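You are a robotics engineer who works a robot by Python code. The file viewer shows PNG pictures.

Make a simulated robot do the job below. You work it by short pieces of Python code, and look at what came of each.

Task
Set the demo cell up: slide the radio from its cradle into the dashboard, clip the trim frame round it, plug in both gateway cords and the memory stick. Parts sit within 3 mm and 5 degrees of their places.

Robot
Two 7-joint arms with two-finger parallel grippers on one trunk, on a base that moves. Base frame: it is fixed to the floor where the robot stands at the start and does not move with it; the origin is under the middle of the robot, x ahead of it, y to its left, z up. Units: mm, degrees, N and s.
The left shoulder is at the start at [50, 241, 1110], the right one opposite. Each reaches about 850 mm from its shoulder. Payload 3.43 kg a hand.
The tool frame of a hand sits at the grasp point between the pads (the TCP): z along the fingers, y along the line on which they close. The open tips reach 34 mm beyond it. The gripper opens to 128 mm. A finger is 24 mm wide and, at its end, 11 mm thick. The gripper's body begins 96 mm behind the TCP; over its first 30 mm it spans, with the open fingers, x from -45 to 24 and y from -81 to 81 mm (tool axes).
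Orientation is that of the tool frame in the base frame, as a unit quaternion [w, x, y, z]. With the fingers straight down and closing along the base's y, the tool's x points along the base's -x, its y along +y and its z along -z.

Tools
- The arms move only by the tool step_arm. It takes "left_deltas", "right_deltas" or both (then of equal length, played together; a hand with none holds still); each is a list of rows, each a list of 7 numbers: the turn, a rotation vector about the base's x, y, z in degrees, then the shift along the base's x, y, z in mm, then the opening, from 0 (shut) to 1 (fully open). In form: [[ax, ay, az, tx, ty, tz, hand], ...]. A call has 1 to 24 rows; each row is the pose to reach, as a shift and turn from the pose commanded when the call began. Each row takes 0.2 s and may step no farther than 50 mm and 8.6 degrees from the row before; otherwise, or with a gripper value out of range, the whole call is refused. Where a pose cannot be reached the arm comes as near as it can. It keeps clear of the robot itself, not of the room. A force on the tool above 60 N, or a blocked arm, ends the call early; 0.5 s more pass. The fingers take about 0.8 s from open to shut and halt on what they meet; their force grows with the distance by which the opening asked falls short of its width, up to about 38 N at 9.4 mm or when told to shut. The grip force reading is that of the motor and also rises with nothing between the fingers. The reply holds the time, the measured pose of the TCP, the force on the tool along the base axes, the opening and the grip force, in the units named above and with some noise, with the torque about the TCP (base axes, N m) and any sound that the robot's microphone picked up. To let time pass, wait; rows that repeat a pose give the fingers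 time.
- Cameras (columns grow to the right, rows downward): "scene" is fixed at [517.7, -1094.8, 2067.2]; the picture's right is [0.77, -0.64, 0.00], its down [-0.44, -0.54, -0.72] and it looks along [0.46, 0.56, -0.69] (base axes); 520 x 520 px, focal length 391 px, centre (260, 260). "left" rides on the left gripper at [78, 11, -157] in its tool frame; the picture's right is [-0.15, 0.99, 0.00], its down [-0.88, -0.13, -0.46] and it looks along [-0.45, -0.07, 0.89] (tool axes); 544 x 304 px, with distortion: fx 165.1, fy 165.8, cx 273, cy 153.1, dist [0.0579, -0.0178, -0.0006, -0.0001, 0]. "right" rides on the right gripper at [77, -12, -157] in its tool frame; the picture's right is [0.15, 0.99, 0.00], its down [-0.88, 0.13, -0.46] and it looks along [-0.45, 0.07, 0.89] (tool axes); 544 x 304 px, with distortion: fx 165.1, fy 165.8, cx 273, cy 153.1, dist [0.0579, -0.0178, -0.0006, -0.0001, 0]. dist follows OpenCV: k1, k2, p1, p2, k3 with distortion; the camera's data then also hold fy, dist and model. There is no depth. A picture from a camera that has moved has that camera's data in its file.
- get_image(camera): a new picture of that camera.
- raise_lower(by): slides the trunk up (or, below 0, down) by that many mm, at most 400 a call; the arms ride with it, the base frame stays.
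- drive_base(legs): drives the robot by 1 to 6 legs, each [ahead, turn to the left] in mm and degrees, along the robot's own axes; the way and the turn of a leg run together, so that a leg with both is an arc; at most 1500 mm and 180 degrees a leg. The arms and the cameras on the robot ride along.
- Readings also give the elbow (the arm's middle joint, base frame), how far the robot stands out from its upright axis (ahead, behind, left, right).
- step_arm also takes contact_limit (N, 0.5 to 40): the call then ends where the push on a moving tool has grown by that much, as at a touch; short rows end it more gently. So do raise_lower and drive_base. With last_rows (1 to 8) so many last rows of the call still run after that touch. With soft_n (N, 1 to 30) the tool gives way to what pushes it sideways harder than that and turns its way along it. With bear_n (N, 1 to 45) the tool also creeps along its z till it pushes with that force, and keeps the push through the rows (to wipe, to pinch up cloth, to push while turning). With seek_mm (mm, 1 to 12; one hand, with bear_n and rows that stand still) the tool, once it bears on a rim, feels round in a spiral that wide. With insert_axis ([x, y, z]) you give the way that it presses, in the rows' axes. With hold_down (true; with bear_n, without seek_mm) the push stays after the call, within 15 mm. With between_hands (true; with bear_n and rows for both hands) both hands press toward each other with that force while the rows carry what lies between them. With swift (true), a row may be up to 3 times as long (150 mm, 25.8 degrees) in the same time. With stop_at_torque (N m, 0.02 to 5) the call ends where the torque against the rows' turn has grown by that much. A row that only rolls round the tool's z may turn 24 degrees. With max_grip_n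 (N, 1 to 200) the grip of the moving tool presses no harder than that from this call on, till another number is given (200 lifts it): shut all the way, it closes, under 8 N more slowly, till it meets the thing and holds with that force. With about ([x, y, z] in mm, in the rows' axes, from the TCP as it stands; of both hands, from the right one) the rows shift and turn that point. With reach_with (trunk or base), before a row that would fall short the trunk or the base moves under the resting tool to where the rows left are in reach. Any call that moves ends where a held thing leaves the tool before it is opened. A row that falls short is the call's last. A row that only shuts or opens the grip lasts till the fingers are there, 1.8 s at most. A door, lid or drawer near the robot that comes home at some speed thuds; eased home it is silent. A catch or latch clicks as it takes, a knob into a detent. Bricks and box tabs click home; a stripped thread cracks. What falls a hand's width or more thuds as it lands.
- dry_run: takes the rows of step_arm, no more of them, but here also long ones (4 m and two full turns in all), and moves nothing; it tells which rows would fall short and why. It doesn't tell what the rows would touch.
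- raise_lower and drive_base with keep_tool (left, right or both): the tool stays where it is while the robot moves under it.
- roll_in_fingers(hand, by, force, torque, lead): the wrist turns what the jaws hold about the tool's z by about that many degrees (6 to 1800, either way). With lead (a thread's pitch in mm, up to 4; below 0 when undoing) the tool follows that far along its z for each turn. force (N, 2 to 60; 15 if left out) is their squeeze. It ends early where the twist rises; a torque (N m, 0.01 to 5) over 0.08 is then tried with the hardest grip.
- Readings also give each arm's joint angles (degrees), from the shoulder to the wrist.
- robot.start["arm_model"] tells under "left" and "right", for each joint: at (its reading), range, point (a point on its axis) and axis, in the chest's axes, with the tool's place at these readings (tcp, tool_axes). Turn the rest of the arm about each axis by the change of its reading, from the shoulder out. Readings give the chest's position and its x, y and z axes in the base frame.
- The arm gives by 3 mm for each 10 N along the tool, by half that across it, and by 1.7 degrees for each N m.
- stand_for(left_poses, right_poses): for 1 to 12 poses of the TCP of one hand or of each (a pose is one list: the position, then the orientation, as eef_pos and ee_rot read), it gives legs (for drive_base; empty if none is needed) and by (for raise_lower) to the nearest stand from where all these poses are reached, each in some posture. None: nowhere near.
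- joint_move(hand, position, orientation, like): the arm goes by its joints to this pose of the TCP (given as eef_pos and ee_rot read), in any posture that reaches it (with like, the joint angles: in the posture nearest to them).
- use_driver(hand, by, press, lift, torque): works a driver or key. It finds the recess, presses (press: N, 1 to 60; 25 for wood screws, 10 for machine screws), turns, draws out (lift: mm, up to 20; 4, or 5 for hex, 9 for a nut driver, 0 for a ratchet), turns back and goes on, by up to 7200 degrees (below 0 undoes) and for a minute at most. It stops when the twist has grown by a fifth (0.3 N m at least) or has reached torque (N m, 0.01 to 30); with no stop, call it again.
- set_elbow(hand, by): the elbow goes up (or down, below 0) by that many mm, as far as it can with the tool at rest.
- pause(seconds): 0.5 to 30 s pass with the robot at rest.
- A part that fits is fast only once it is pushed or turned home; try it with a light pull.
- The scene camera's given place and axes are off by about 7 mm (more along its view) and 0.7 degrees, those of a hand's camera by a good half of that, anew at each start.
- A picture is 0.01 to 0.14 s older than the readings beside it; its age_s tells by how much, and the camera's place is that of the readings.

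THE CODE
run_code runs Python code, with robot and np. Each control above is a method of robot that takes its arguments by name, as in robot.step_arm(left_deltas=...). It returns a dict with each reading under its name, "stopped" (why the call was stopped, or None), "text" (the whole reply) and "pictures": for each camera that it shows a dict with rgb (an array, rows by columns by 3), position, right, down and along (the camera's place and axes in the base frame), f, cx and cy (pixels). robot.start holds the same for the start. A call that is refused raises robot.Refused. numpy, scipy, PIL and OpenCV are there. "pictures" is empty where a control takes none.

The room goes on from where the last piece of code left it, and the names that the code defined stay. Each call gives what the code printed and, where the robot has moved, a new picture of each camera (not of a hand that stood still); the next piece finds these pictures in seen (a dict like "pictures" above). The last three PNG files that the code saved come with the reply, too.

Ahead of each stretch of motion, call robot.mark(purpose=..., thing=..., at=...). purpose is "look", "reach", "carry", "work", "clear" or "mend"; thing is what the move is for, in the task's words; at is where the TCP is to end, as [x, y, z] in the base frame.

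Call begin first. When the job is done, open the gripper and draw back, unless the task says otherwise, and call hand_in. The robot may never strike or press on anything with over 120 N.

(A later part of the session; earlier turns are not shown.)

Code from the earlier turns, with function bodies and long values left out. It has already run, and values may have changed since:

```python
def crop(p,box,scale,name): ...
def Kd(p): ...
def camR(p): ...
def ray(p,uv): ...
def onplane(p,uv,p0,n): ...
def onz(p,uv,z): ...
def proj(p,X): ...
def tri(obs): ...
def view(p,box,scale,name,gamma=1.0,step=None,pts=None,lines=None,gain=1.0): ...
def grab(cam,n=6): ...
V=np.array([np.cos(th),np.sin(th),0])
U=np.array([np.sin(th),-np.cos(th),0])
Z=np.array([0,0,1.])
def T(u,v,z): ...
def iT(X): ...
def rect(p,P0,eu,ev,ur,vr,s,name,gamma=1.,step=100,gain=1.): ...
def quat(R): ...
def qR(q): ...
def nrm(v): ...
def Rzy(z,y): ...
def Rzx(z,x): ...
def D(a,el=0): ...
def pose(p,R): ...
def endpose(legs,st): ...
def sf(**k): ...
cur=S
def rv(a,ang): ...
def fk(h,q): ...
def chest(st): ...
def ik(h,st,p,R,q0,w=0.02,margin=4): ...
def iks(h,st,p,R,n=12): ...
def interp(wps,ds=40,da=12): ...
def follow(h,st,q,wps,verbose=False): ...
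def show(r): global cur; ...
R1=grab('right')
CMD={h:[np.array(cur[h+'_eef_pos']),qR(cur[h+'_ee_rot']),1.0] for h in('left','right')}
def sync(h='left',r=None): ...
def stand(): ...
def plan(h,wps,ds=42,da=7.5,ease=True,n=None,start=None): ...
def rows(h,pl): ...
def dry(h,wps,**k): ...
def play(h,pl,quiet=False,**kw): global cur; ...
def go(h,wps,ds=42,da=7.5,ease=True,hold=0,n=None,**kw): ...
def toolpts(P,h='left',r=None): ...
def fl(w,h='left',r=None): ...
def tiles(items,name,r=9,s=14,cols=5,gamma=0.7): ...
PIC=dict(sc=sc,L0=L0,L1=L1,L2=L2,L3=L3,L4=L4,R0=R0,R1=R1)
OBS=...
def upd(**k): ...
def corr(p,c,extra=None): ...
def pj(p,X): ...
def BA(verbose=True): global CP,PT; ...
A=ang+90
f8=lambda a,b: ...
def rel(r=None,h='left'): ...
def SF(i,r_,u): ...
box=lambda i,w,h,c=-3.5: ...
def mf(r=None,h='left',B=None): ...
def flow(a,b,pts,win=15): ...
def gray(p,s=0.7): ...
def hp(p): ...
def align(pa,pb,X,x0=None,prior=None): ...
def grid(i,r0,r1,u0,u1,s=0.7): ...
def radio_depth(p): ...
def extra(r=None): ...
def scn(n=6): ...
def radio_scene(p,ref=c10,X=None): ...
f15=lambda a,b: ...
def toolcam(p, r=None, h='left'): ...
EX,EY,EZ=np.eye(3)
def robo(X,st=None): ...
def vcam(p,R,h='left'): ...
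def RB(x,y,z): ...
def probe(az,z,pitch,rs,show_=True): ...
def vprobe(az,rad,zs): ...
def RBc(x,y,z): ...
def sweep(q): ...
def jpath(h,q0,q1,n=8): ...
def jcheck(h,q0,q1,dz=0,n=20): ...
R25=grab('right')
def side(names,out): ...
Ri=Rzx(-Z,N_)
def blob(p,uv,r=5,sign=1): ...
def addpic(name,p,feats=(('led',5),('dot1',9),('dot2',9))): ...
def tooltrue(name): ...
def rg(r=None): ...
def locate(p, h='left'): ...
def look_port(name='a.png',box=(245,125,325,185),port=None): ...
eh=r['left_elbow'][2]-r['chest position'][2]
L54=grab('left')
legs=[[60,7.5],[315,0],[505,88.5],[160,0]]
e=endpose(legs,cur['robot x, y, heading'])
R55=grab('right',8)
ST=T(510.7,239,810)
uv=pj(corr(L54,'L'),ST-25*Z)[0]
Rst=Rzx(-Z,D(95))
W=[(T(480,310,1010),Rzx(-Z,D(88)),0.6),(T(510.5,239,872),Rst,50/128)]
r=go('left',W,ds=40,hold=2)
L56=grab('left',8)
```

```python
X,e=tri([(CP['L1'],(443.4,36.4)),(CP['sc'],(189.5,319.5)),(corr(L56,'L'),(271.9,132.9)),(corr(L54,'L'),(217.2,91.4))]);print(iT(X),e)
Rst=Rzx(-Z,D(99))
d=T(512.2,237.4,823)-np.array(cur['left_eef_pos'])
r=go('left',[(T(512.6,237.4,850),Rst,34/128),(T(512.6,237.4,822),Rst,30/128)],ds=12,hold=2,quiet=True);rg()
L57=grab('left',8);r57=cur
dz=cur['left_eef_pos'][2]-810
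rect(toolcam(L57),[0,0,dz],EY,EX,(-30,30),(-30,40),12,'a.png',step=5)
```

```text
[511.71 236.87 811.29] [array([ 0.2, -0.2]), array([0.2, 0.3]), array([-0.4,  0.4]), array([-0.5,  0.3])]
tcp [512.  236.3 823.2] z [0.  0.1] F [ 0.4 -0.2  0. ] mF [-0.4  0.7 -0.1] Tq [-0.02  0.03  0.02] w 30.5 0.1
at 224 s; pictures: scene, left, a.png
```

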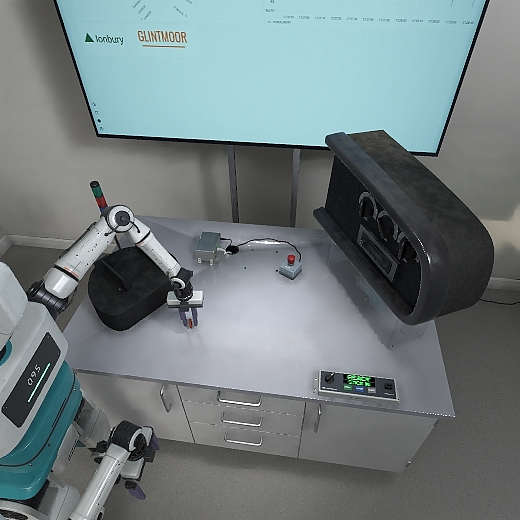

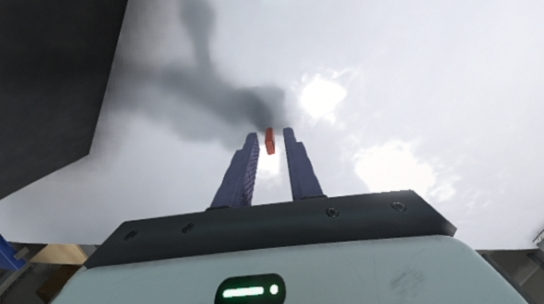

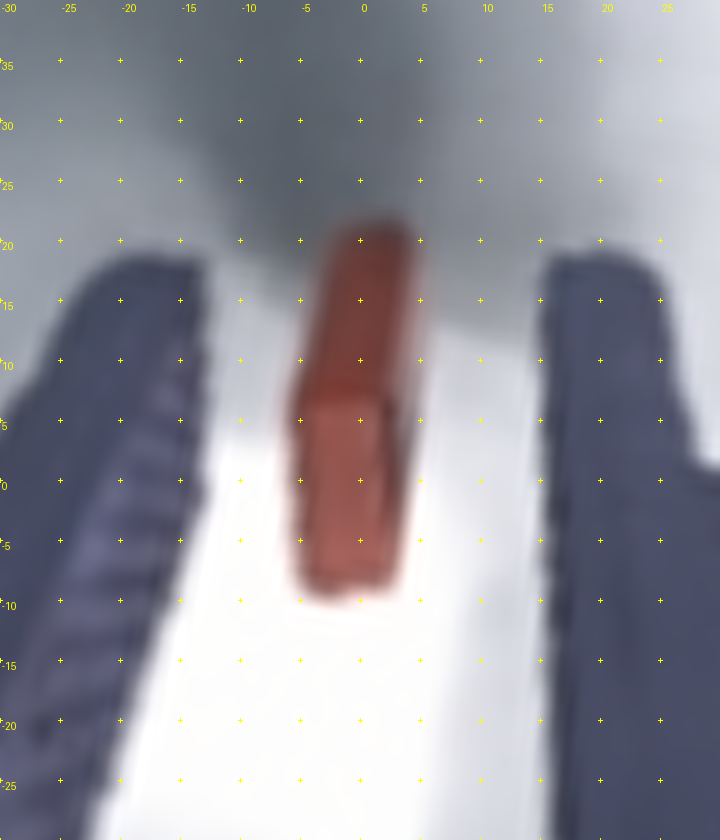

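```python
p=CMD['left'][0].copy()
r=play('left',[(p,Rst,0.0)]*4,quiet=True,max_grip_n=30);rg()
L58=grab('left',8);r58=cur
rect(toolcam(L58),[0,0,dz],EY,EX,(-30,30),(-30,40),8,'a.png',step=5)
rect(CP['L8'],SF(-40,0,0),D(A-90),Z,(100,400),(-200,300),1.6,'b.png',gamma=0.5,step=50)
rect(CP['sc'],SF(-40,0,0),D(A-90),Z,(100,400),(-200,300),1.6,'c.png',gamma=0.5,step=50)
side(['a.png','b.png','c.png'],'d.png')
X,e=tri([(CP['sc'],(387.7,385.8)),(CP['R1'],tuple(pj(R1,T(1272.5,57,790))[0]))]);print(iT(X),e,[iT(PT[n]).round(1) for n in('pBL','pFL','pBR')])
rect(CP['R1'],T(0,0,797),U,V,(1230,1310),(10,100),7,'a.png',gamma=0.5,step=10,gain=1.3);rect(CP['sc'],T(0,0,797),U,V,(1230,1310),(10,100),7,'b.png',gamma=0.5,step=10,gain=1.3);side(['a.png','b.png'],'e.png')
```

```text
tcp [511.5 236.2 823.1] z [0.  0.1] F [ 0.2 -0.7  0.4] mF [-0.  -0.1 -0. ] Tq [-0.01 -0.   -0.01] w 7.7 29.3
[1273.46   60.38  783.76] [array([-0.,  0.]), array([-0.,  0.])] [array([1037.1,   84.5,  796.6]), array([1035.3,   13. ,  793.8]), array([1298.9,   96.2,  773.7])]
at 226 s; pictures: scene, left, d.png, e.png
```

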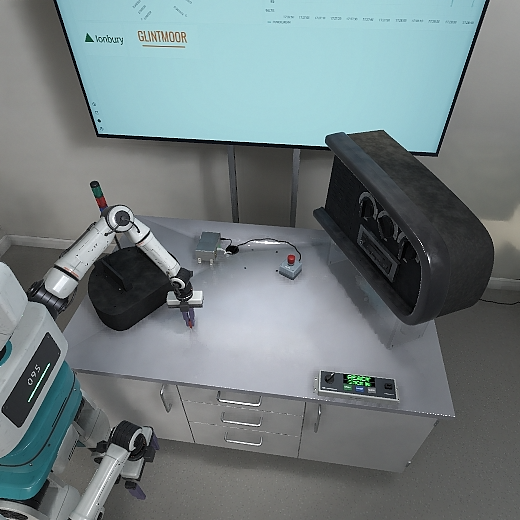

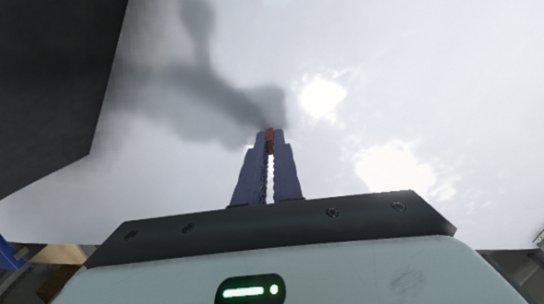

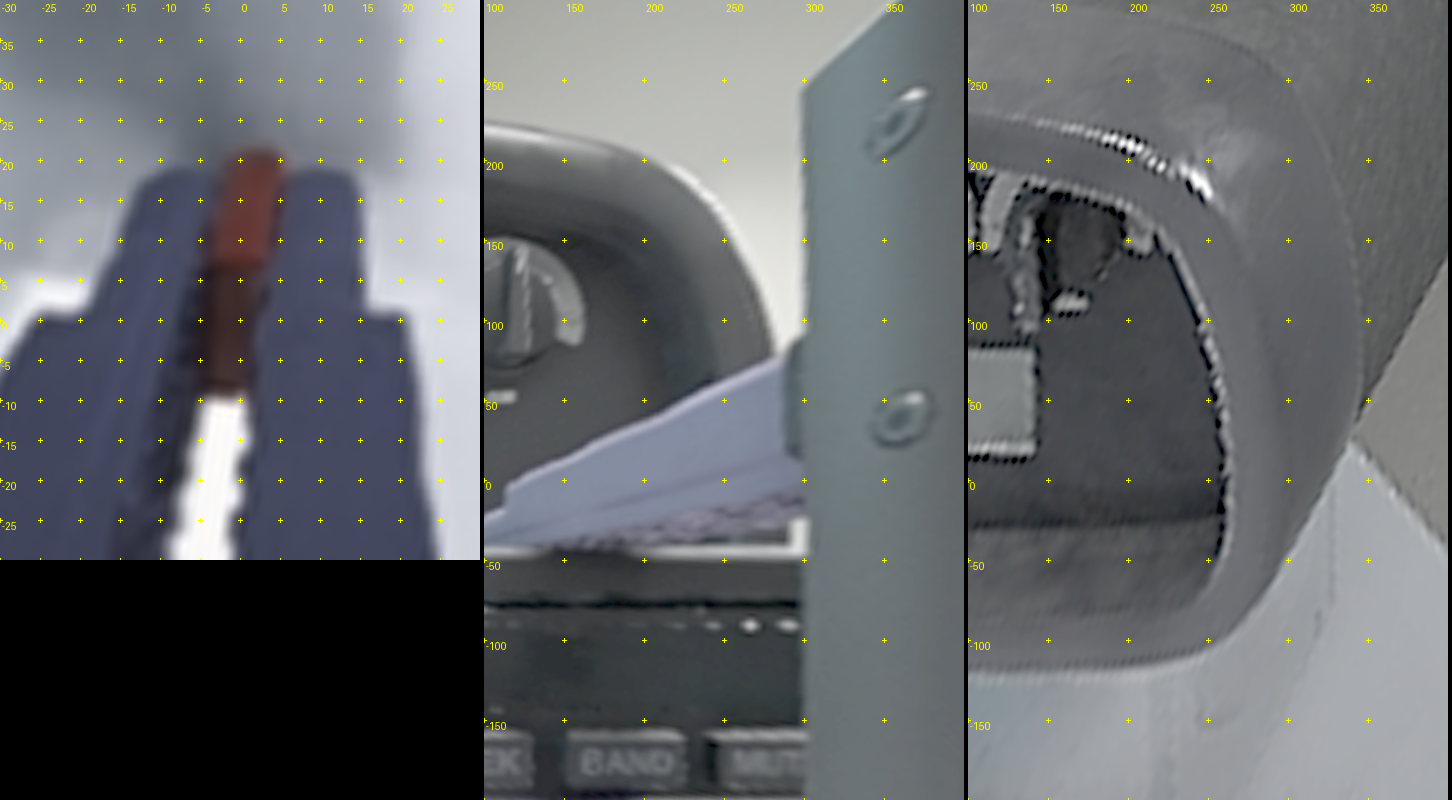

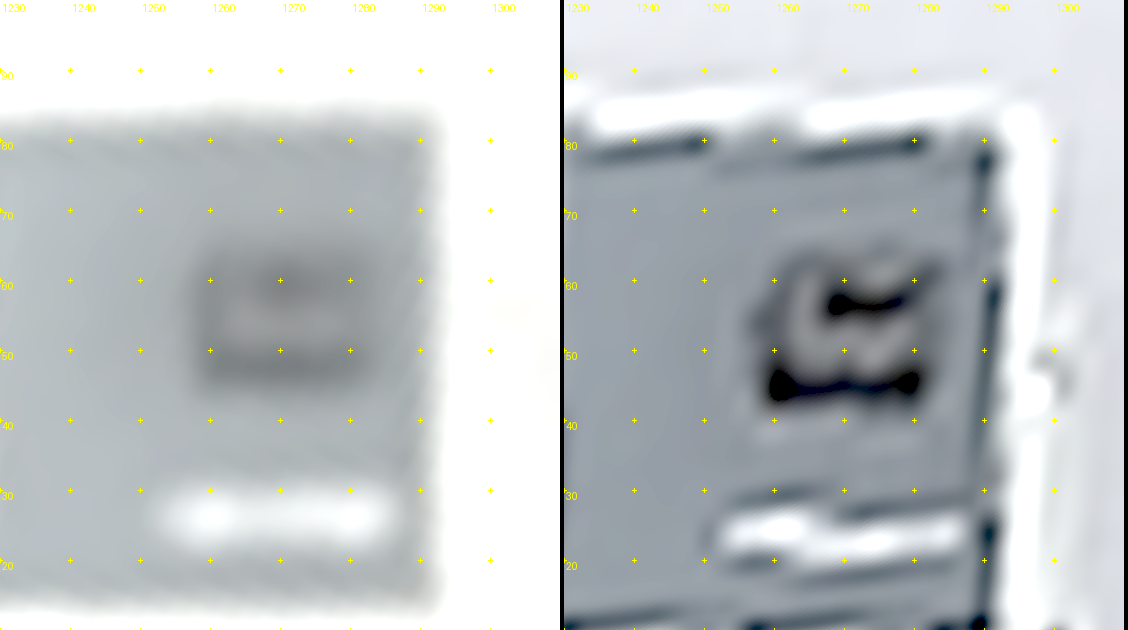

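```python
robot.mark(purpose='carry',thing='memory stick',at=[float(x) for x in T(1268,52,856)])
W=[(p+35*Z,Rst),(T(500,180,905),Rzx(-Z,D(60))),(T(481,89,915),Rzx(-Z,D(5)))]
dry('left',W)
r=go('left',W,ds=25)
if not r['stopped'] and r['left_width']>5:
    legs=[[60,-5.7],[620,0]]
    e=endpose(legs,cur['robot x, y, heading']);print(iT([e[0],e[1],0]),e[2]+47)
    r=show(robot.drive_base(legs=legs));sync();sync('right')
    L59=grab('left',8);PIC['L59']=L59;r59=cur
    rect(corr(L59,'L'),T(0,0,797),U,V,(1020,1320),(-10,110),4.2,'a.png',gamma=0.6,step=10)
```

```text
15 rows; every row is in reach
t=228.9 stopped=None
 left uvz=[479.8  87.4 916. ] z=[ 0.002  0.001 -1.   ] y=[ 0.079 -0.997 -0.001] F=[ 0.6  0.  -1.8] Tq=[ 0.05 -0.01 -0.02] w=7.7 gf=28.6 q=[-29. 126.  -4. 130. -87.  42.  50.] elbow=[ 326.  218. 1371.]
 chest [ 183.8 -281.3 1226.4] head 1.7 out [409.0, 280.0, 568.0, 384.0]
 >> left joints allow a turn about the tool's z of: [220.0, -130.0]
[ 862.25 -327.56    0.  ] -4.0
t=232.8 stopped=None
 left uvz=[1200.     8.9  914.6] z=[ 0.  0. -1.] y=[-0.025 -1.     0.   ] F=[ 0.2 -0.9 -0.3] Tq=[ 0.03  0.05 -0.04] w=7.7 gf=29.2 q=[-29. 126.  -4. 130. -86.  42.  50.] elbow=[1056.  156. 1372.]
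 chest [ 864.7 -327.3 1226.3] head -4.4 out [410.0, 280.0, 569.0, 384.0]
at 233 s; pictures: scene, right, left, a.png
```

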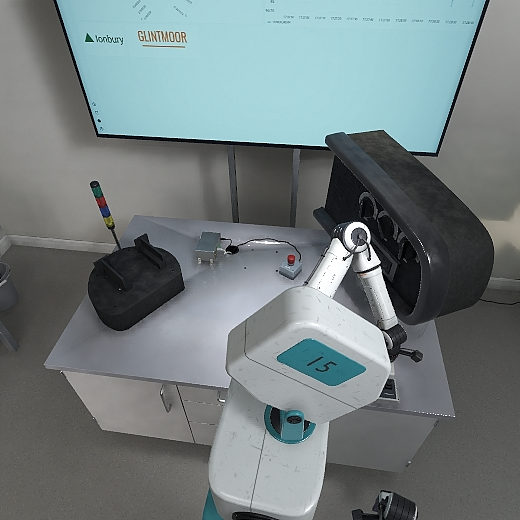

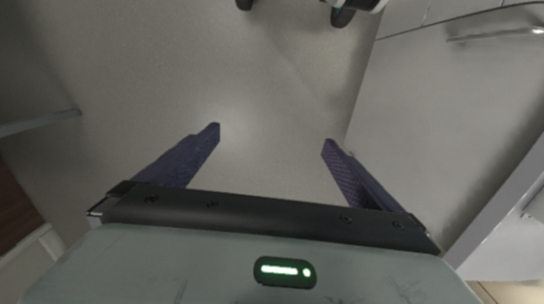

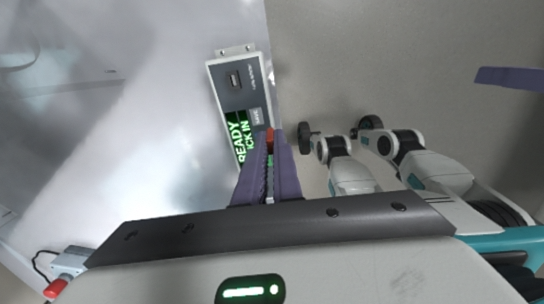

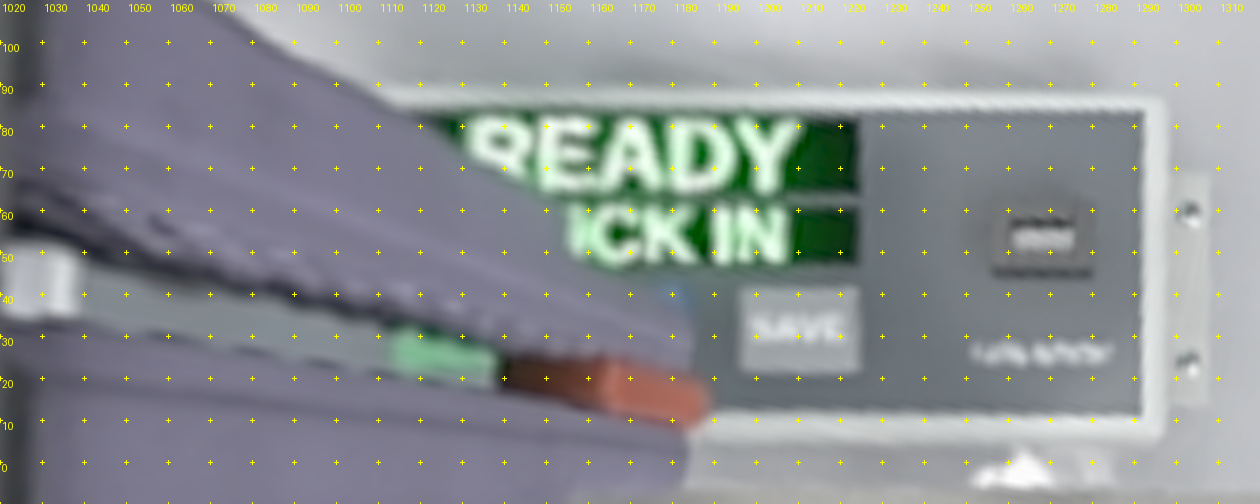

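```python
print(list(PIC.keys()))
print(iT(CMD['left'][0]) if 'left' in CMD else CMD.keys())
```

```text
['sc', 'L0', 'L1', 'L2', 'L3', 'L4', 'R0', 'R1', 'L8', 'L15', 'L24', 'L27', 'L28', 'L29', 'L33', 'L31', 'L43', 'L54', 'R55', 'L56', 'L59']
[1200.03    8.86  914.6 ]
at 233 s; pictures: none, as the robot has not moved
```

```python
pL=grab('left',8);c=corr(pL,'L')
view(c,(0,0,544,304),2,'a.png',gamma=0.8)
uv=proj(c,T(1268,53,803))[0];print(uv, iT(c['position']))
x,y=int(uv[0]),int(uv[1])
view(c,(x-30,y-25,x+30,y+25),14,'b.png',gamma=0.8)
for k in PIC:
    try:
        p=CP[k] if k in CP else corr(PIC[k],k[0])
        X=T(1268,53,803);d=(X-np.array(p['position']))
        print(k,iT(p['position']).round(0),proj(p,X)[0].round(0),round(np.linalg.norm(d)),round(d@np.array(p['along'])))
    except Exception as e: print(k,e)
print({k:list(v.keys()) for k,v in OBS.items()})
```

```text
[232.75  80.43] [1276.62   -7.59 1065.75]
sc [ 926. -678. 2067.] [387. 385.] 1499 1364
L0 [-146.  -16. 1321.] [129. 289.] 1507 991
L1 [ 862.   -1. 1322.] [200. 164.] 661 605
L2 [ 787.  214. 1170.] [162. 321.] 626 408
L3 [ 653.  291. 1073.] [-2.35e+13  5.48e+13] 713 -2
L4 [479. 167. 958.] [ 310. -107.] 812 -446
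R0 [ 132. -212. 1270.] [105. 272.] 1256 809
R1 [1168. -148. 1270.] [272. 149.] 518 518
L8 [ 823.  260. 1034.] [212. 243.] 543 457
L15 [  83.  105. 1019.] [291. 377.] 1205 736
L24 [ 734.  518. 1038.] [286. 200.] 746 -229
L27 [ 576.  693. 1414.] [ 419. -103.] 1124 431
L28 [ 667.  696. 1007.] [ 2.62e+09 -3.38e+09] 904 -13
L29 [591. 674. 958.] [1204912. 1016521.] 931 66
L33 [644. 731. 990.] [  9543. -11607.] 941 -163
L31 [592. 673. 939.] [4472976. 3680804.] 928 51
L43 [582. 595. 965.] [3004592. 2128772.] 889 53
L54 [ 489.   64. 1313.] [14393. 32328.] 931 138
R55 [ 442. -323.  963.] [345. 379.] 922 544
L56 [ 520.  317. 1024.] [503. 180.] 823 291
L59 [1277.   -8. 1066.] [233.  80.] 270 242
{'FL': ['sc', 'L0', 'R0'], 't1': ['sc', 'L0', 'R0', 'L15'], 't2': ['sc', 'L0', 'R0', 'L15'], 't3': ['sc', 'L0', 'R0', 'L15'], 't4': ['sc', 'L0', 'R0', 'L15'], 'gFR': ['sc', 'L1', 'L3'], 'gFL': ['sc', 'L1', 'L3'], 'gBR': ['sc', 'L1', 'L3', 'L24', 'L29'], 'gBL': ['sc', 'L1', 'L3'], 'gs1': ['L1', 'L3'], 'gs2': ['L1', 'L3'], 'dot1': ['sc', 'L1', 'L3', 'L24', 'L28', 'L27', 'L33', 'L43'], 'slFB': ['L2', 'sc', 'L8'], 'slFT': ['L2', 'sc', 'L8'], 'tvL': ['L4', 'sc'], 'stick': ['L1', 'sc'], 'estop': ['L2', 'sc'], 'knob': ['L4', 'sc'], 'tower': ['L4', 'sc'], 'screw': ['L4', 'sc'], 'hole': ['L4', 'sc'], 'pBL': ['sc', 'L1', 'R1'], 'pFL': ['sc', 'L1', 'R1'], 'pBR': ['sc', 'R1'], 'slNT': ['L8', 'sc'], 'dot2': ['L28', 'L29', 'L27', 'sc', 'L33', 'L31'], 'led': ['L24', 'L29', 'L3', 'R1', 'L33', 'L31'], 'wn': ['L24', 'L28', 'L29'], 'dcpin': ['L29', 'L24']}
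at 233 s; pictures: a.png, b.png
```

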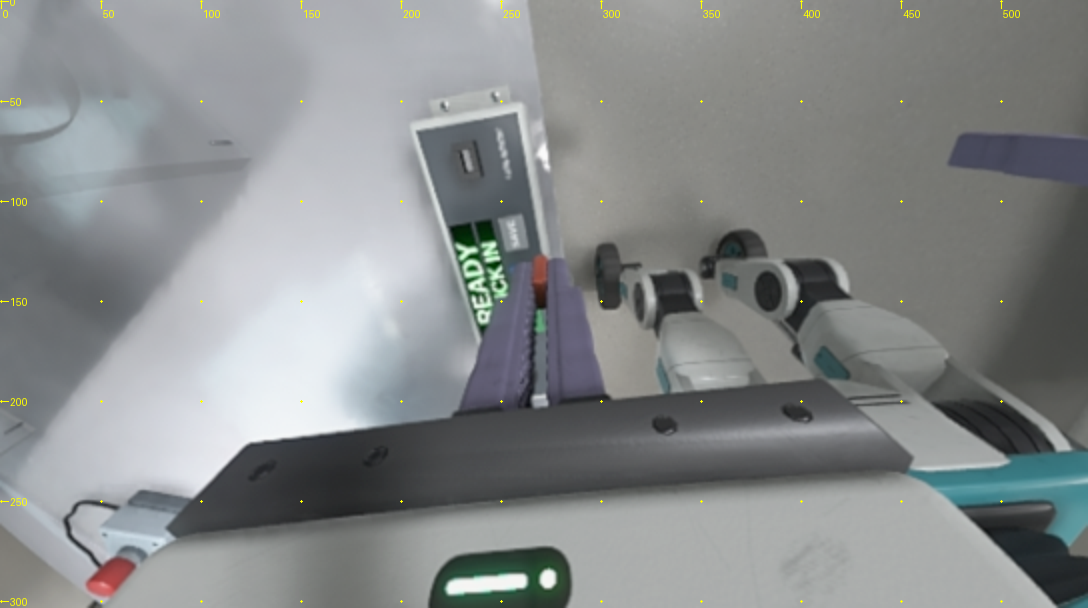

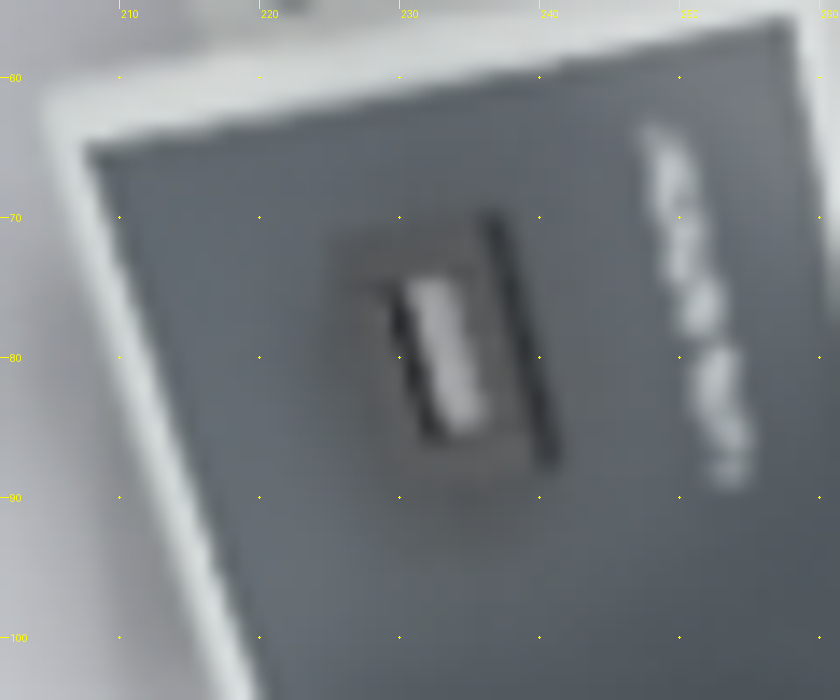

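```python
for z in (797,800,803,806):
    print(z,[iT(onz(c,uv,z))[:2].round(1).tolist() for uv in [(229.0,74.8),(233.4,74.0),(236.3,85.0),(231.6,86.0),(224.8,71.3),(235.8,69.5),(239.5,88.3)]])
ps=scn()
view(ps,(320,270,470,420),7,'a.png',gamma=0.9)
rect(c,T(0,0,802),U,V,(1245,1292),(35,72),20,'b.png',gamma=0.8,step=5)
```

```text
797 [[1275.8, 57.6], [1275.7, 51.0], [1261.0, 50.9], [1260.8, 58.2], [1281.0, 62.2], [1280.7, 46.0], [1255.8, 47.4]]
800 [[1275.8, 56.9], [1275.7, 50.3], [1261.2, 50.3], [1261.0, 57.5], [1281.0, 61.4], [1280.6, 45.4], [1256.0, 46.8]]
803 [[1275.8, 56.1], [1275.7, 49.7], [1261.3, 49.6], [1261.2, 56.8], [1280.9, 60.6], [1280.6, 44.8], [1256.3, 46.2]]
806 [[1275.8, 55.4], [1275.8, 49.0], [1261.5, 49.0], [1261.3, 56.0], [1280.9, 59.8], [1280.5, 44.2], [1256.5, 45.6]]
at 233 s; pictures: a.png, b.png
```

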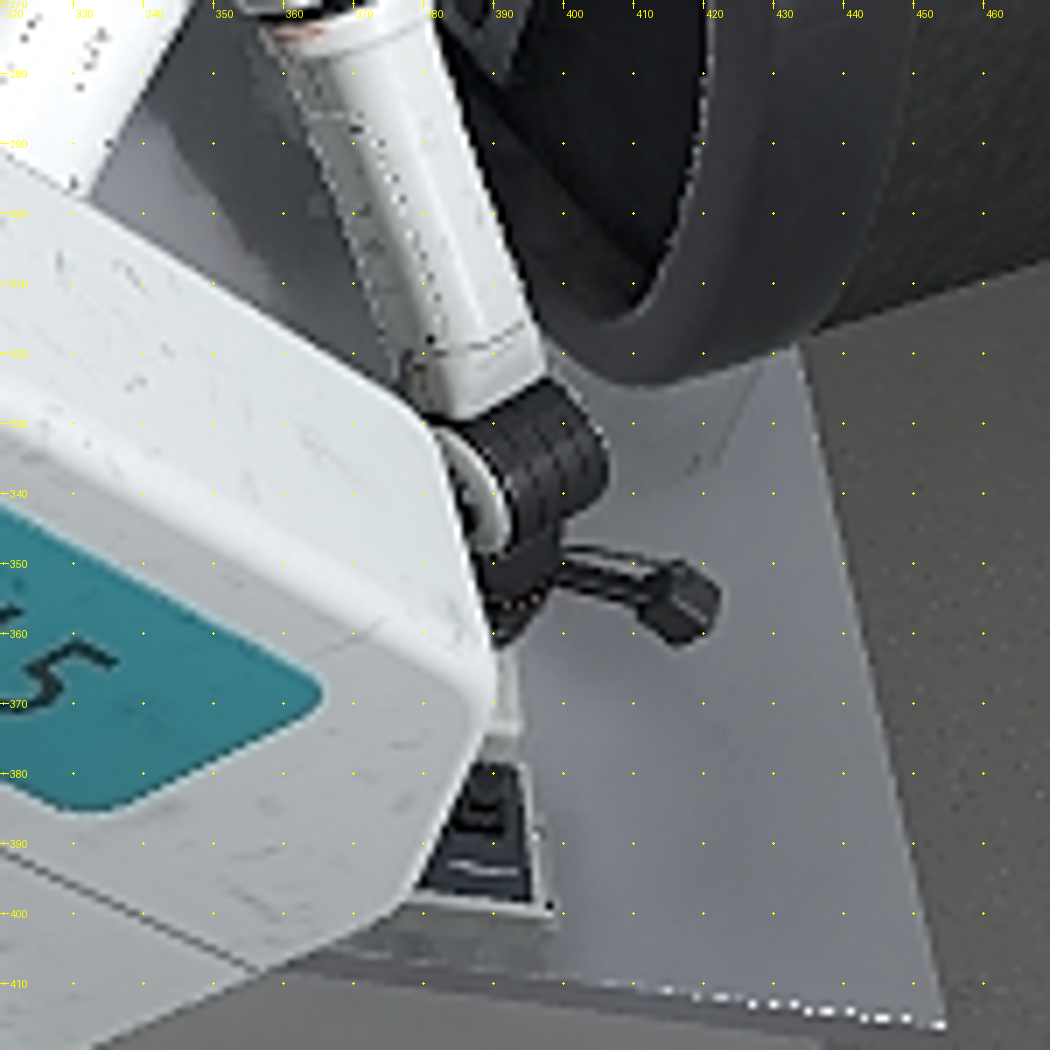

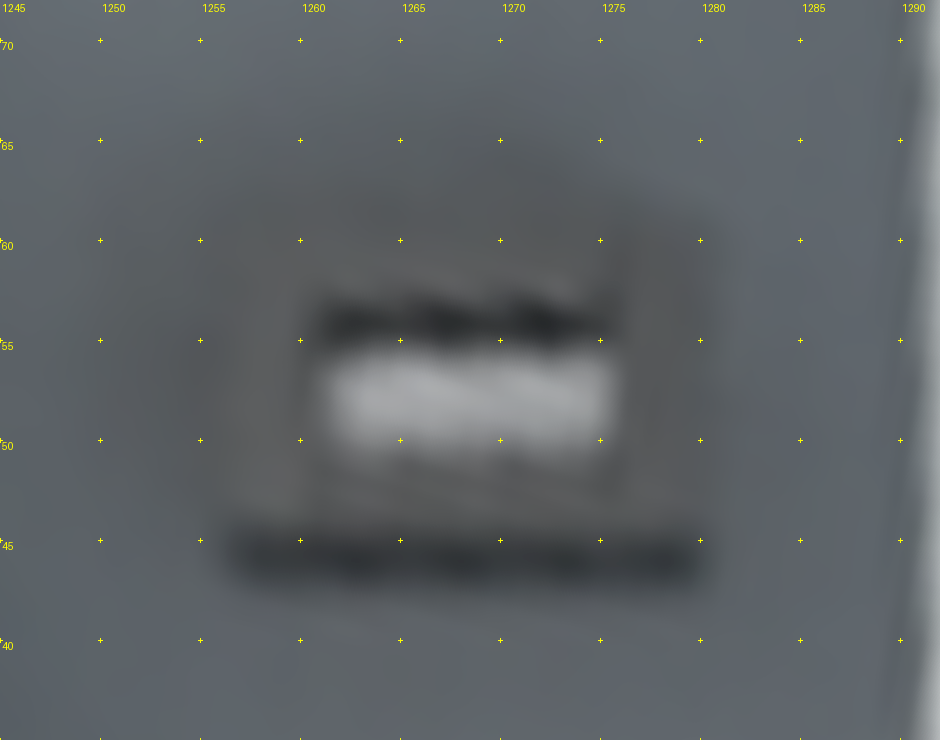

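```python
Ri=Rzx(-Z,D(-0.3))
P=T(1264,51.3,889)
robot.mark(purpose='carry',thing='memory stick',at=P.tolist())
r=go('left',[(T(1238,34,897),Ri),(P,Ri)],ds=14,hold=1,quiet=True,contact_limit=6)
print(r['stopped']);rg()
pL=grab('left',8);PIC['L60']=pL;c60=corr(pL,'L')
uv=proj(c60,T(1268,52,805))[0];print(uv, iT(c60['position']))
x,y=int(uv[0]),int(uv[1])
view(c60,(x-30,y-22,x+30,y+28),16,'b.png',gamma=0.8)
rect(c60,T(0,0,807),U,V,(1245,1292),(35,72),20,'c.png',gamma=0.8,step=5)
```

```text
None
tcp [1264.2   50.7  889.9] z [-0.1 -0. ] F [-0.5 -0.2 -0.3] mF  Tq [0.01 0.01 0.01] w 7.7 29.2
[269.39 123.67] [1339.77   35.54 1040.85]
at 237 s; pictures: scene, left, b.png, c.png
```

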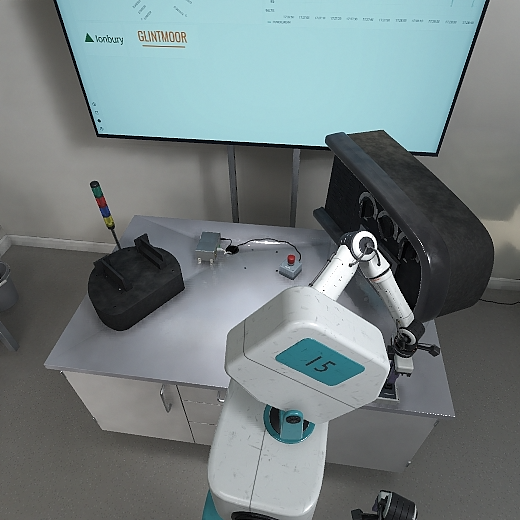

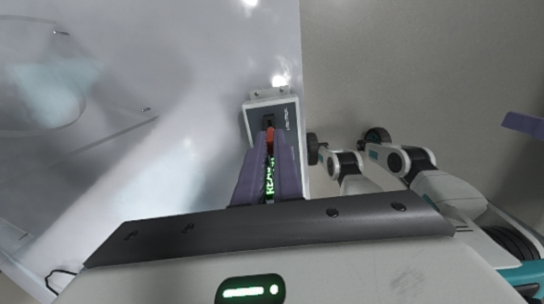

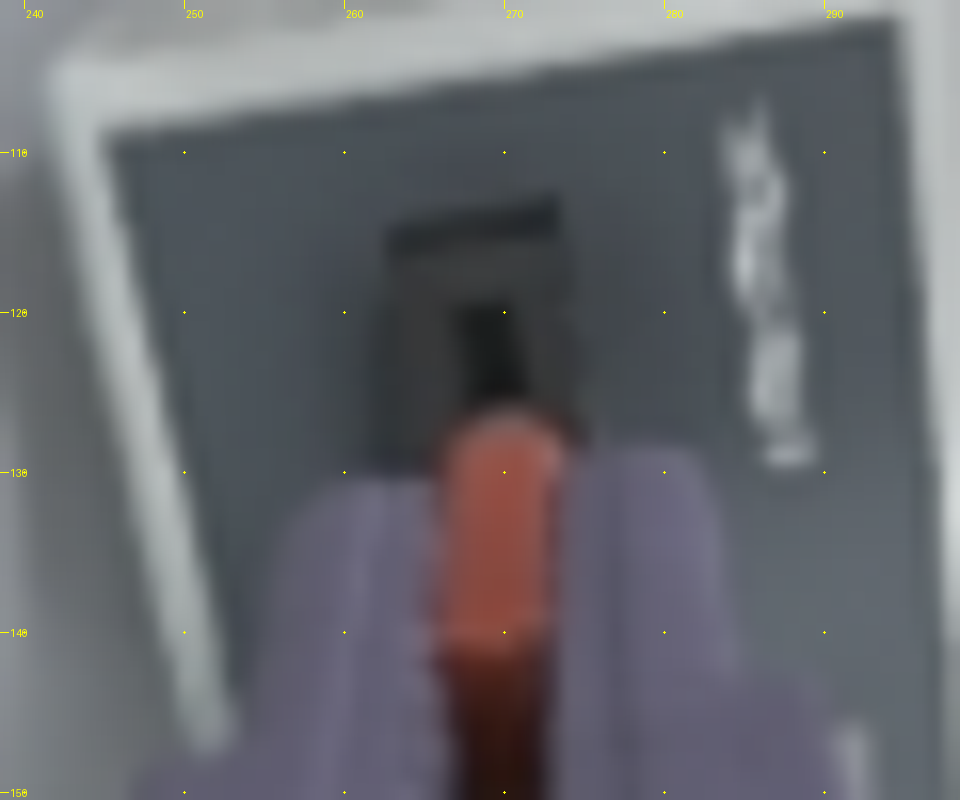

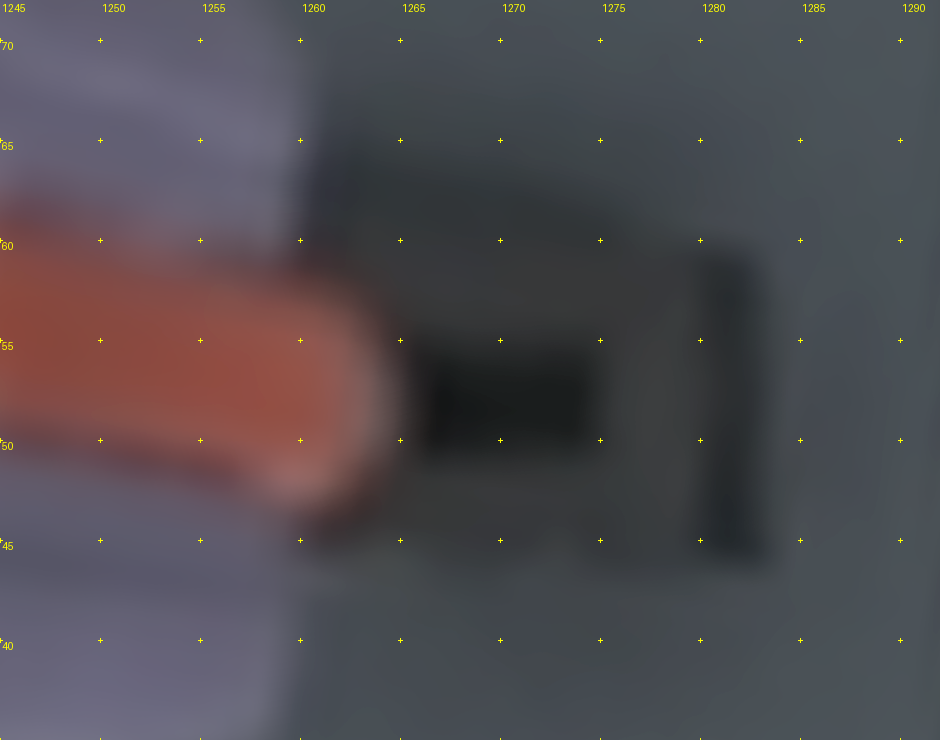

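```python
P=T(1268.1,52.5,872.0)
robot.mark(purpose='carry',thing='memory stick',at=P.tolist())
r=go('left',[(T(1267.6,52.3,880),Ri),(P,Ri)],ds=5,hold=1,quiet=True,contact_limit=3)
print(r['stopped']);rg()
pL=grab('left',10);PIC['L61']=pL;c61=corr(pL,'L')
uv=proj(c61,T(1268,52,805))[0];print(uv, iT(c61['position']))
x,y=int(uv[0]),int(uv[1])
view(c61,(x-30,y-25,x+30,y+25),16,'b.png',gamma=0.7)
rect(c61,T(0,0,807),U,V,(1245,1292),(35,72),20,'c.png',gamma=0.6,step=5)
```

```text
None
tcp [1267.    51.7  873.2] z [-0.1 -0. ] F [ 0.7 -1.2  0.1] mF  Tq [ 0.    0.   -0.02] w 7.7 28.9
[269.91 129.53] [1343.15   36.09 1023.26]
at 239 s; pictures: scene, left, b.png, c.png
```

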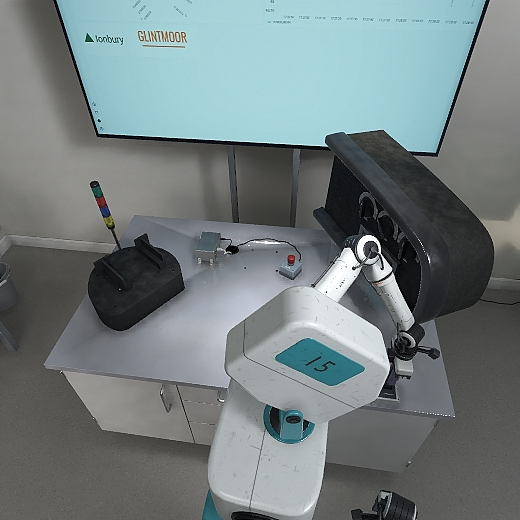

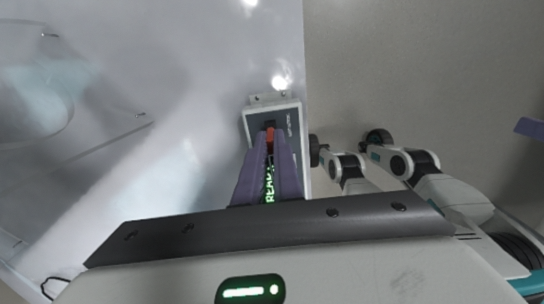

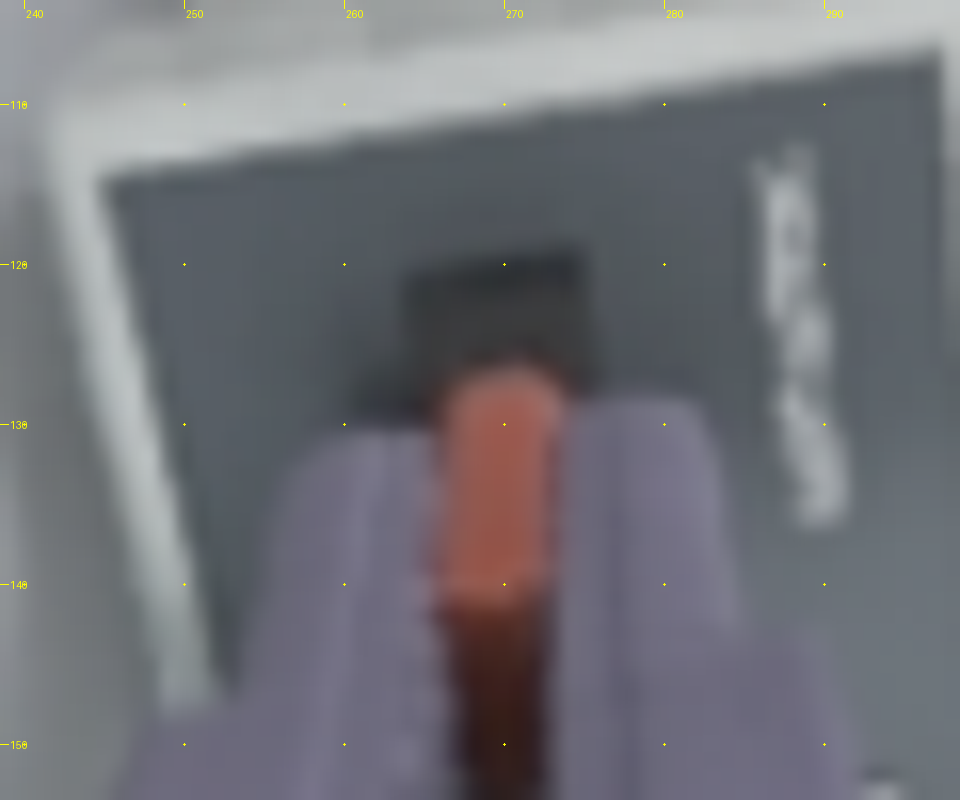

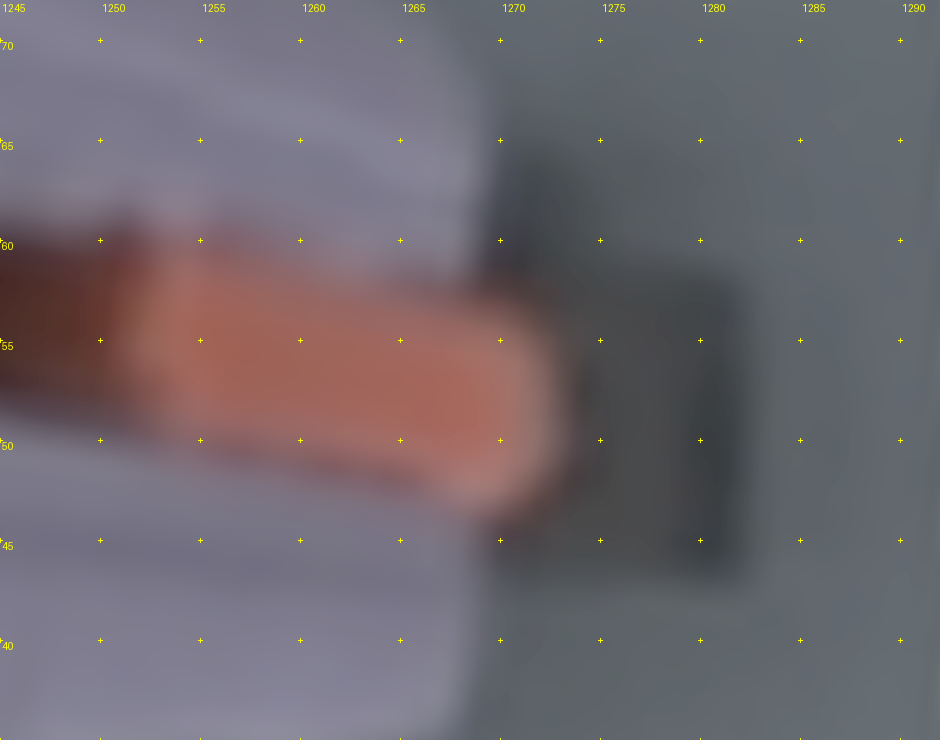

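```python
P=T(1268.0,52.7,858.0)
robot.mark(purpose='work',thing='memory stick',at=P.tolist())
r=go('left',[(P,Ri)],ds=1.5,ease=False,hold=1,quiet=True,contact_limit=6)
print(r['stopped']);rg()
pL=grab('left',10);c62=corr(pL,'L');print(iT(c62['position']))
view(c62,(x-30,y-25,x+30,y+25),16,'b.png',gamma=0.7)
rect(c62,T(0,0,807),U,V,(1245,1292),(35,72),20,'c.png',gamma=0.6,step=5)
```

```text
stopped in row 11 (left hand): the force on the tool changed by as much as was asked; the commanded pose now lies on the row's line, as far along as the tool got
tcp [1268.1   52.3  860. ] z [-0.2  0.1] F [-1.2 -0.3 -0.1] mF  Tq [ 0.01 -0.04 -0.01] w 7.7 29.1
  >> heard: snap | stopped in row 11 (left hand): the force on the tool changed by as much as was asked; the commanded pose now lies on the row's line, as far along as the tool got
[1343.46   37.31 1011.85]
at 242 s; pictures: scene, left, b.png, c.png
```

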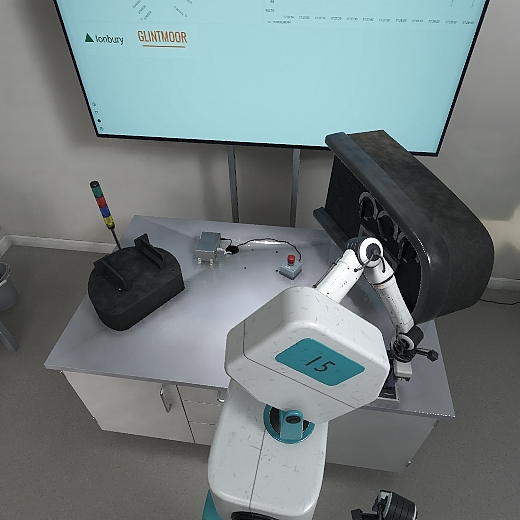

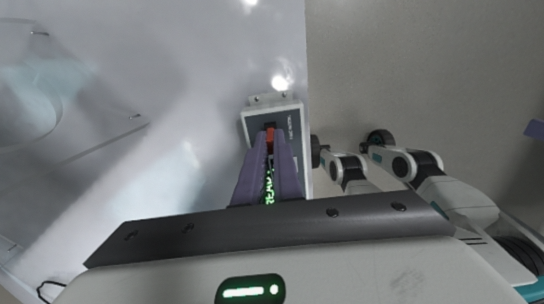

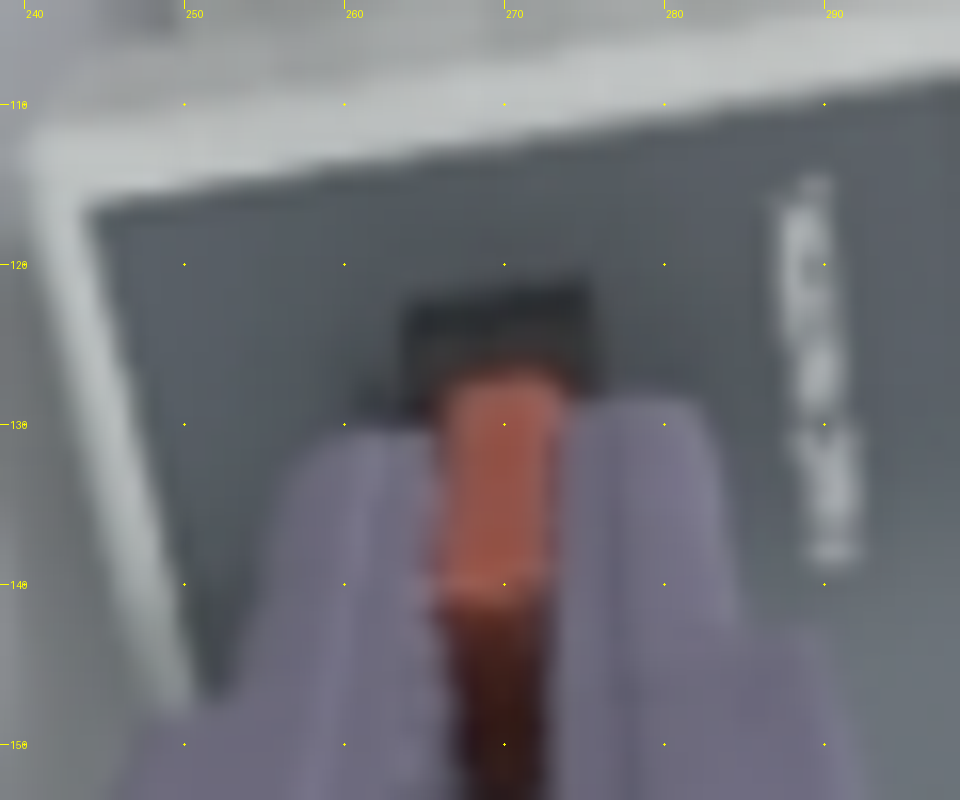

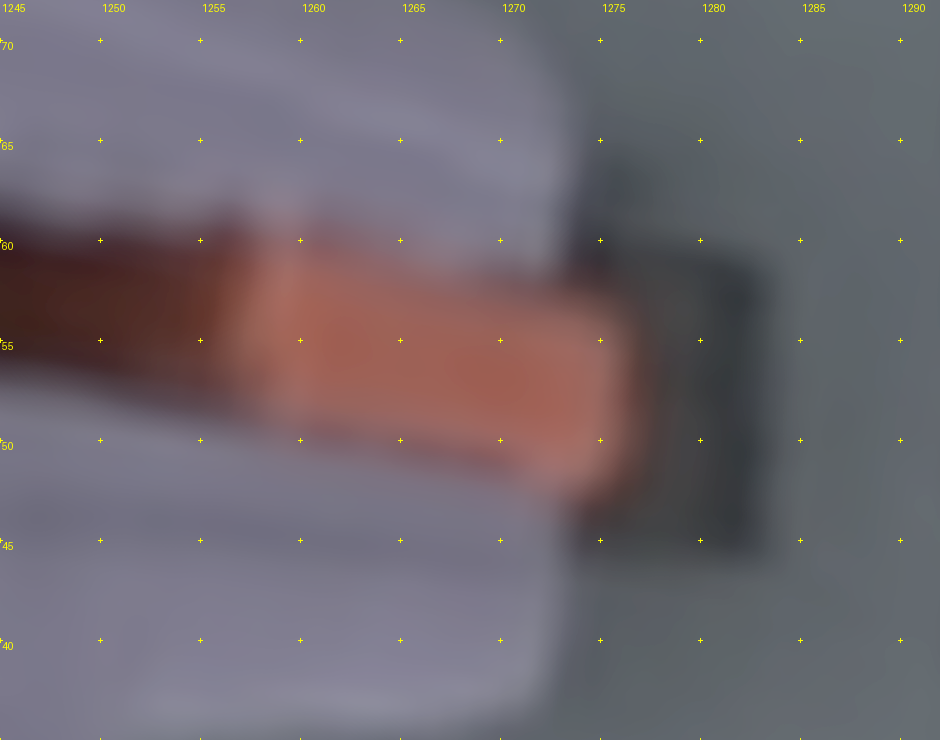

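```python
p0=CMD['left'][0].copy();R0_=CMD['left'][1].copy()
robot.mark(purpose='work',thing='memory stick',at=(p0-2*Z).tolist())
r=go('left',[(p0-6*Z,R0_)],ds=1.0,ease=False,hold=1,quiet=True,contact_limit=10)
print(r['stopped']);rg()
print(iT(corr(grab('left',6),'L')['position']))
```

```text
stopped in row 7 (left hand): the force on the tool changed by as much as was asked; the commanded pose now lies on the row's line, as far along as the tool got
tcp [1268.1   52.3  860. ] z [-0.2  0.1] F [-0.4  0.5  0.2] mF  Tq [ 0.02 -0.03  0.01] w 7.7 29.8
  >> stopped in row 7 (left hand): the force on the tool changed by as much as was asked; the commanded pose now lies on the row's line, as far along as the tool got
[1343.46   37.31 1011.85]
at 243 s; pictures: scene
```

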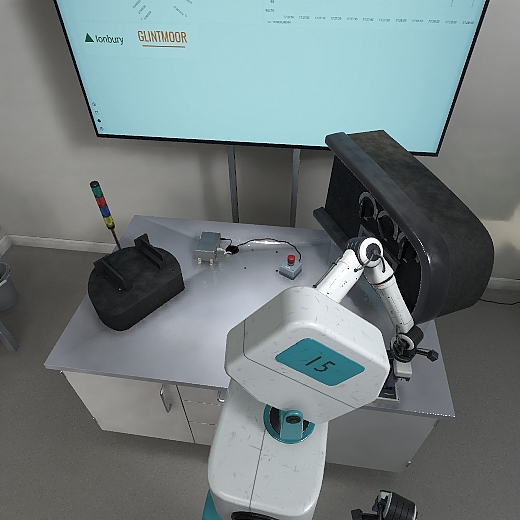

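```python
p0=CMD['left'][0].copy();R0_=CMD['left'][1].copy()
robot.mark(purpose='work',thing='memory stick',at=(p0+2*Z).tolist())
r=go('left',[(p0+2.0*Z,R0_)],ds=0.7,ease=False,hold=3,quiet=True,contact_limit=2.5)
print(r['stopped']);rg()
pL=grab('left',8);c63=corr(pL,'L');print(iT(c63['position']))
view(c63,(x-30,y-25,x+30,y+25),16,'b.png',gamma=0.7)
```

```text
stopped in row 4 (left hand): the force on the tool changed by as much as was asked; the commanded pose now lies on the row's line, as far along as the tool got
tcp [1268.1   52.3  860. ] z [-0.2  0.1] F [-0.2  0.3 -0.2] mF  Tq [-0.02 -0.01  0.  ] w 7.7 29.0
  >> stopped in row 4 (left hand): the force on the tool changed by as much as was asked; the commanded pose now lies on the row's line, as far along as the tool got
[1343.39   37.37 1011.95]
at 245 s; pictures: scene, b.png
```

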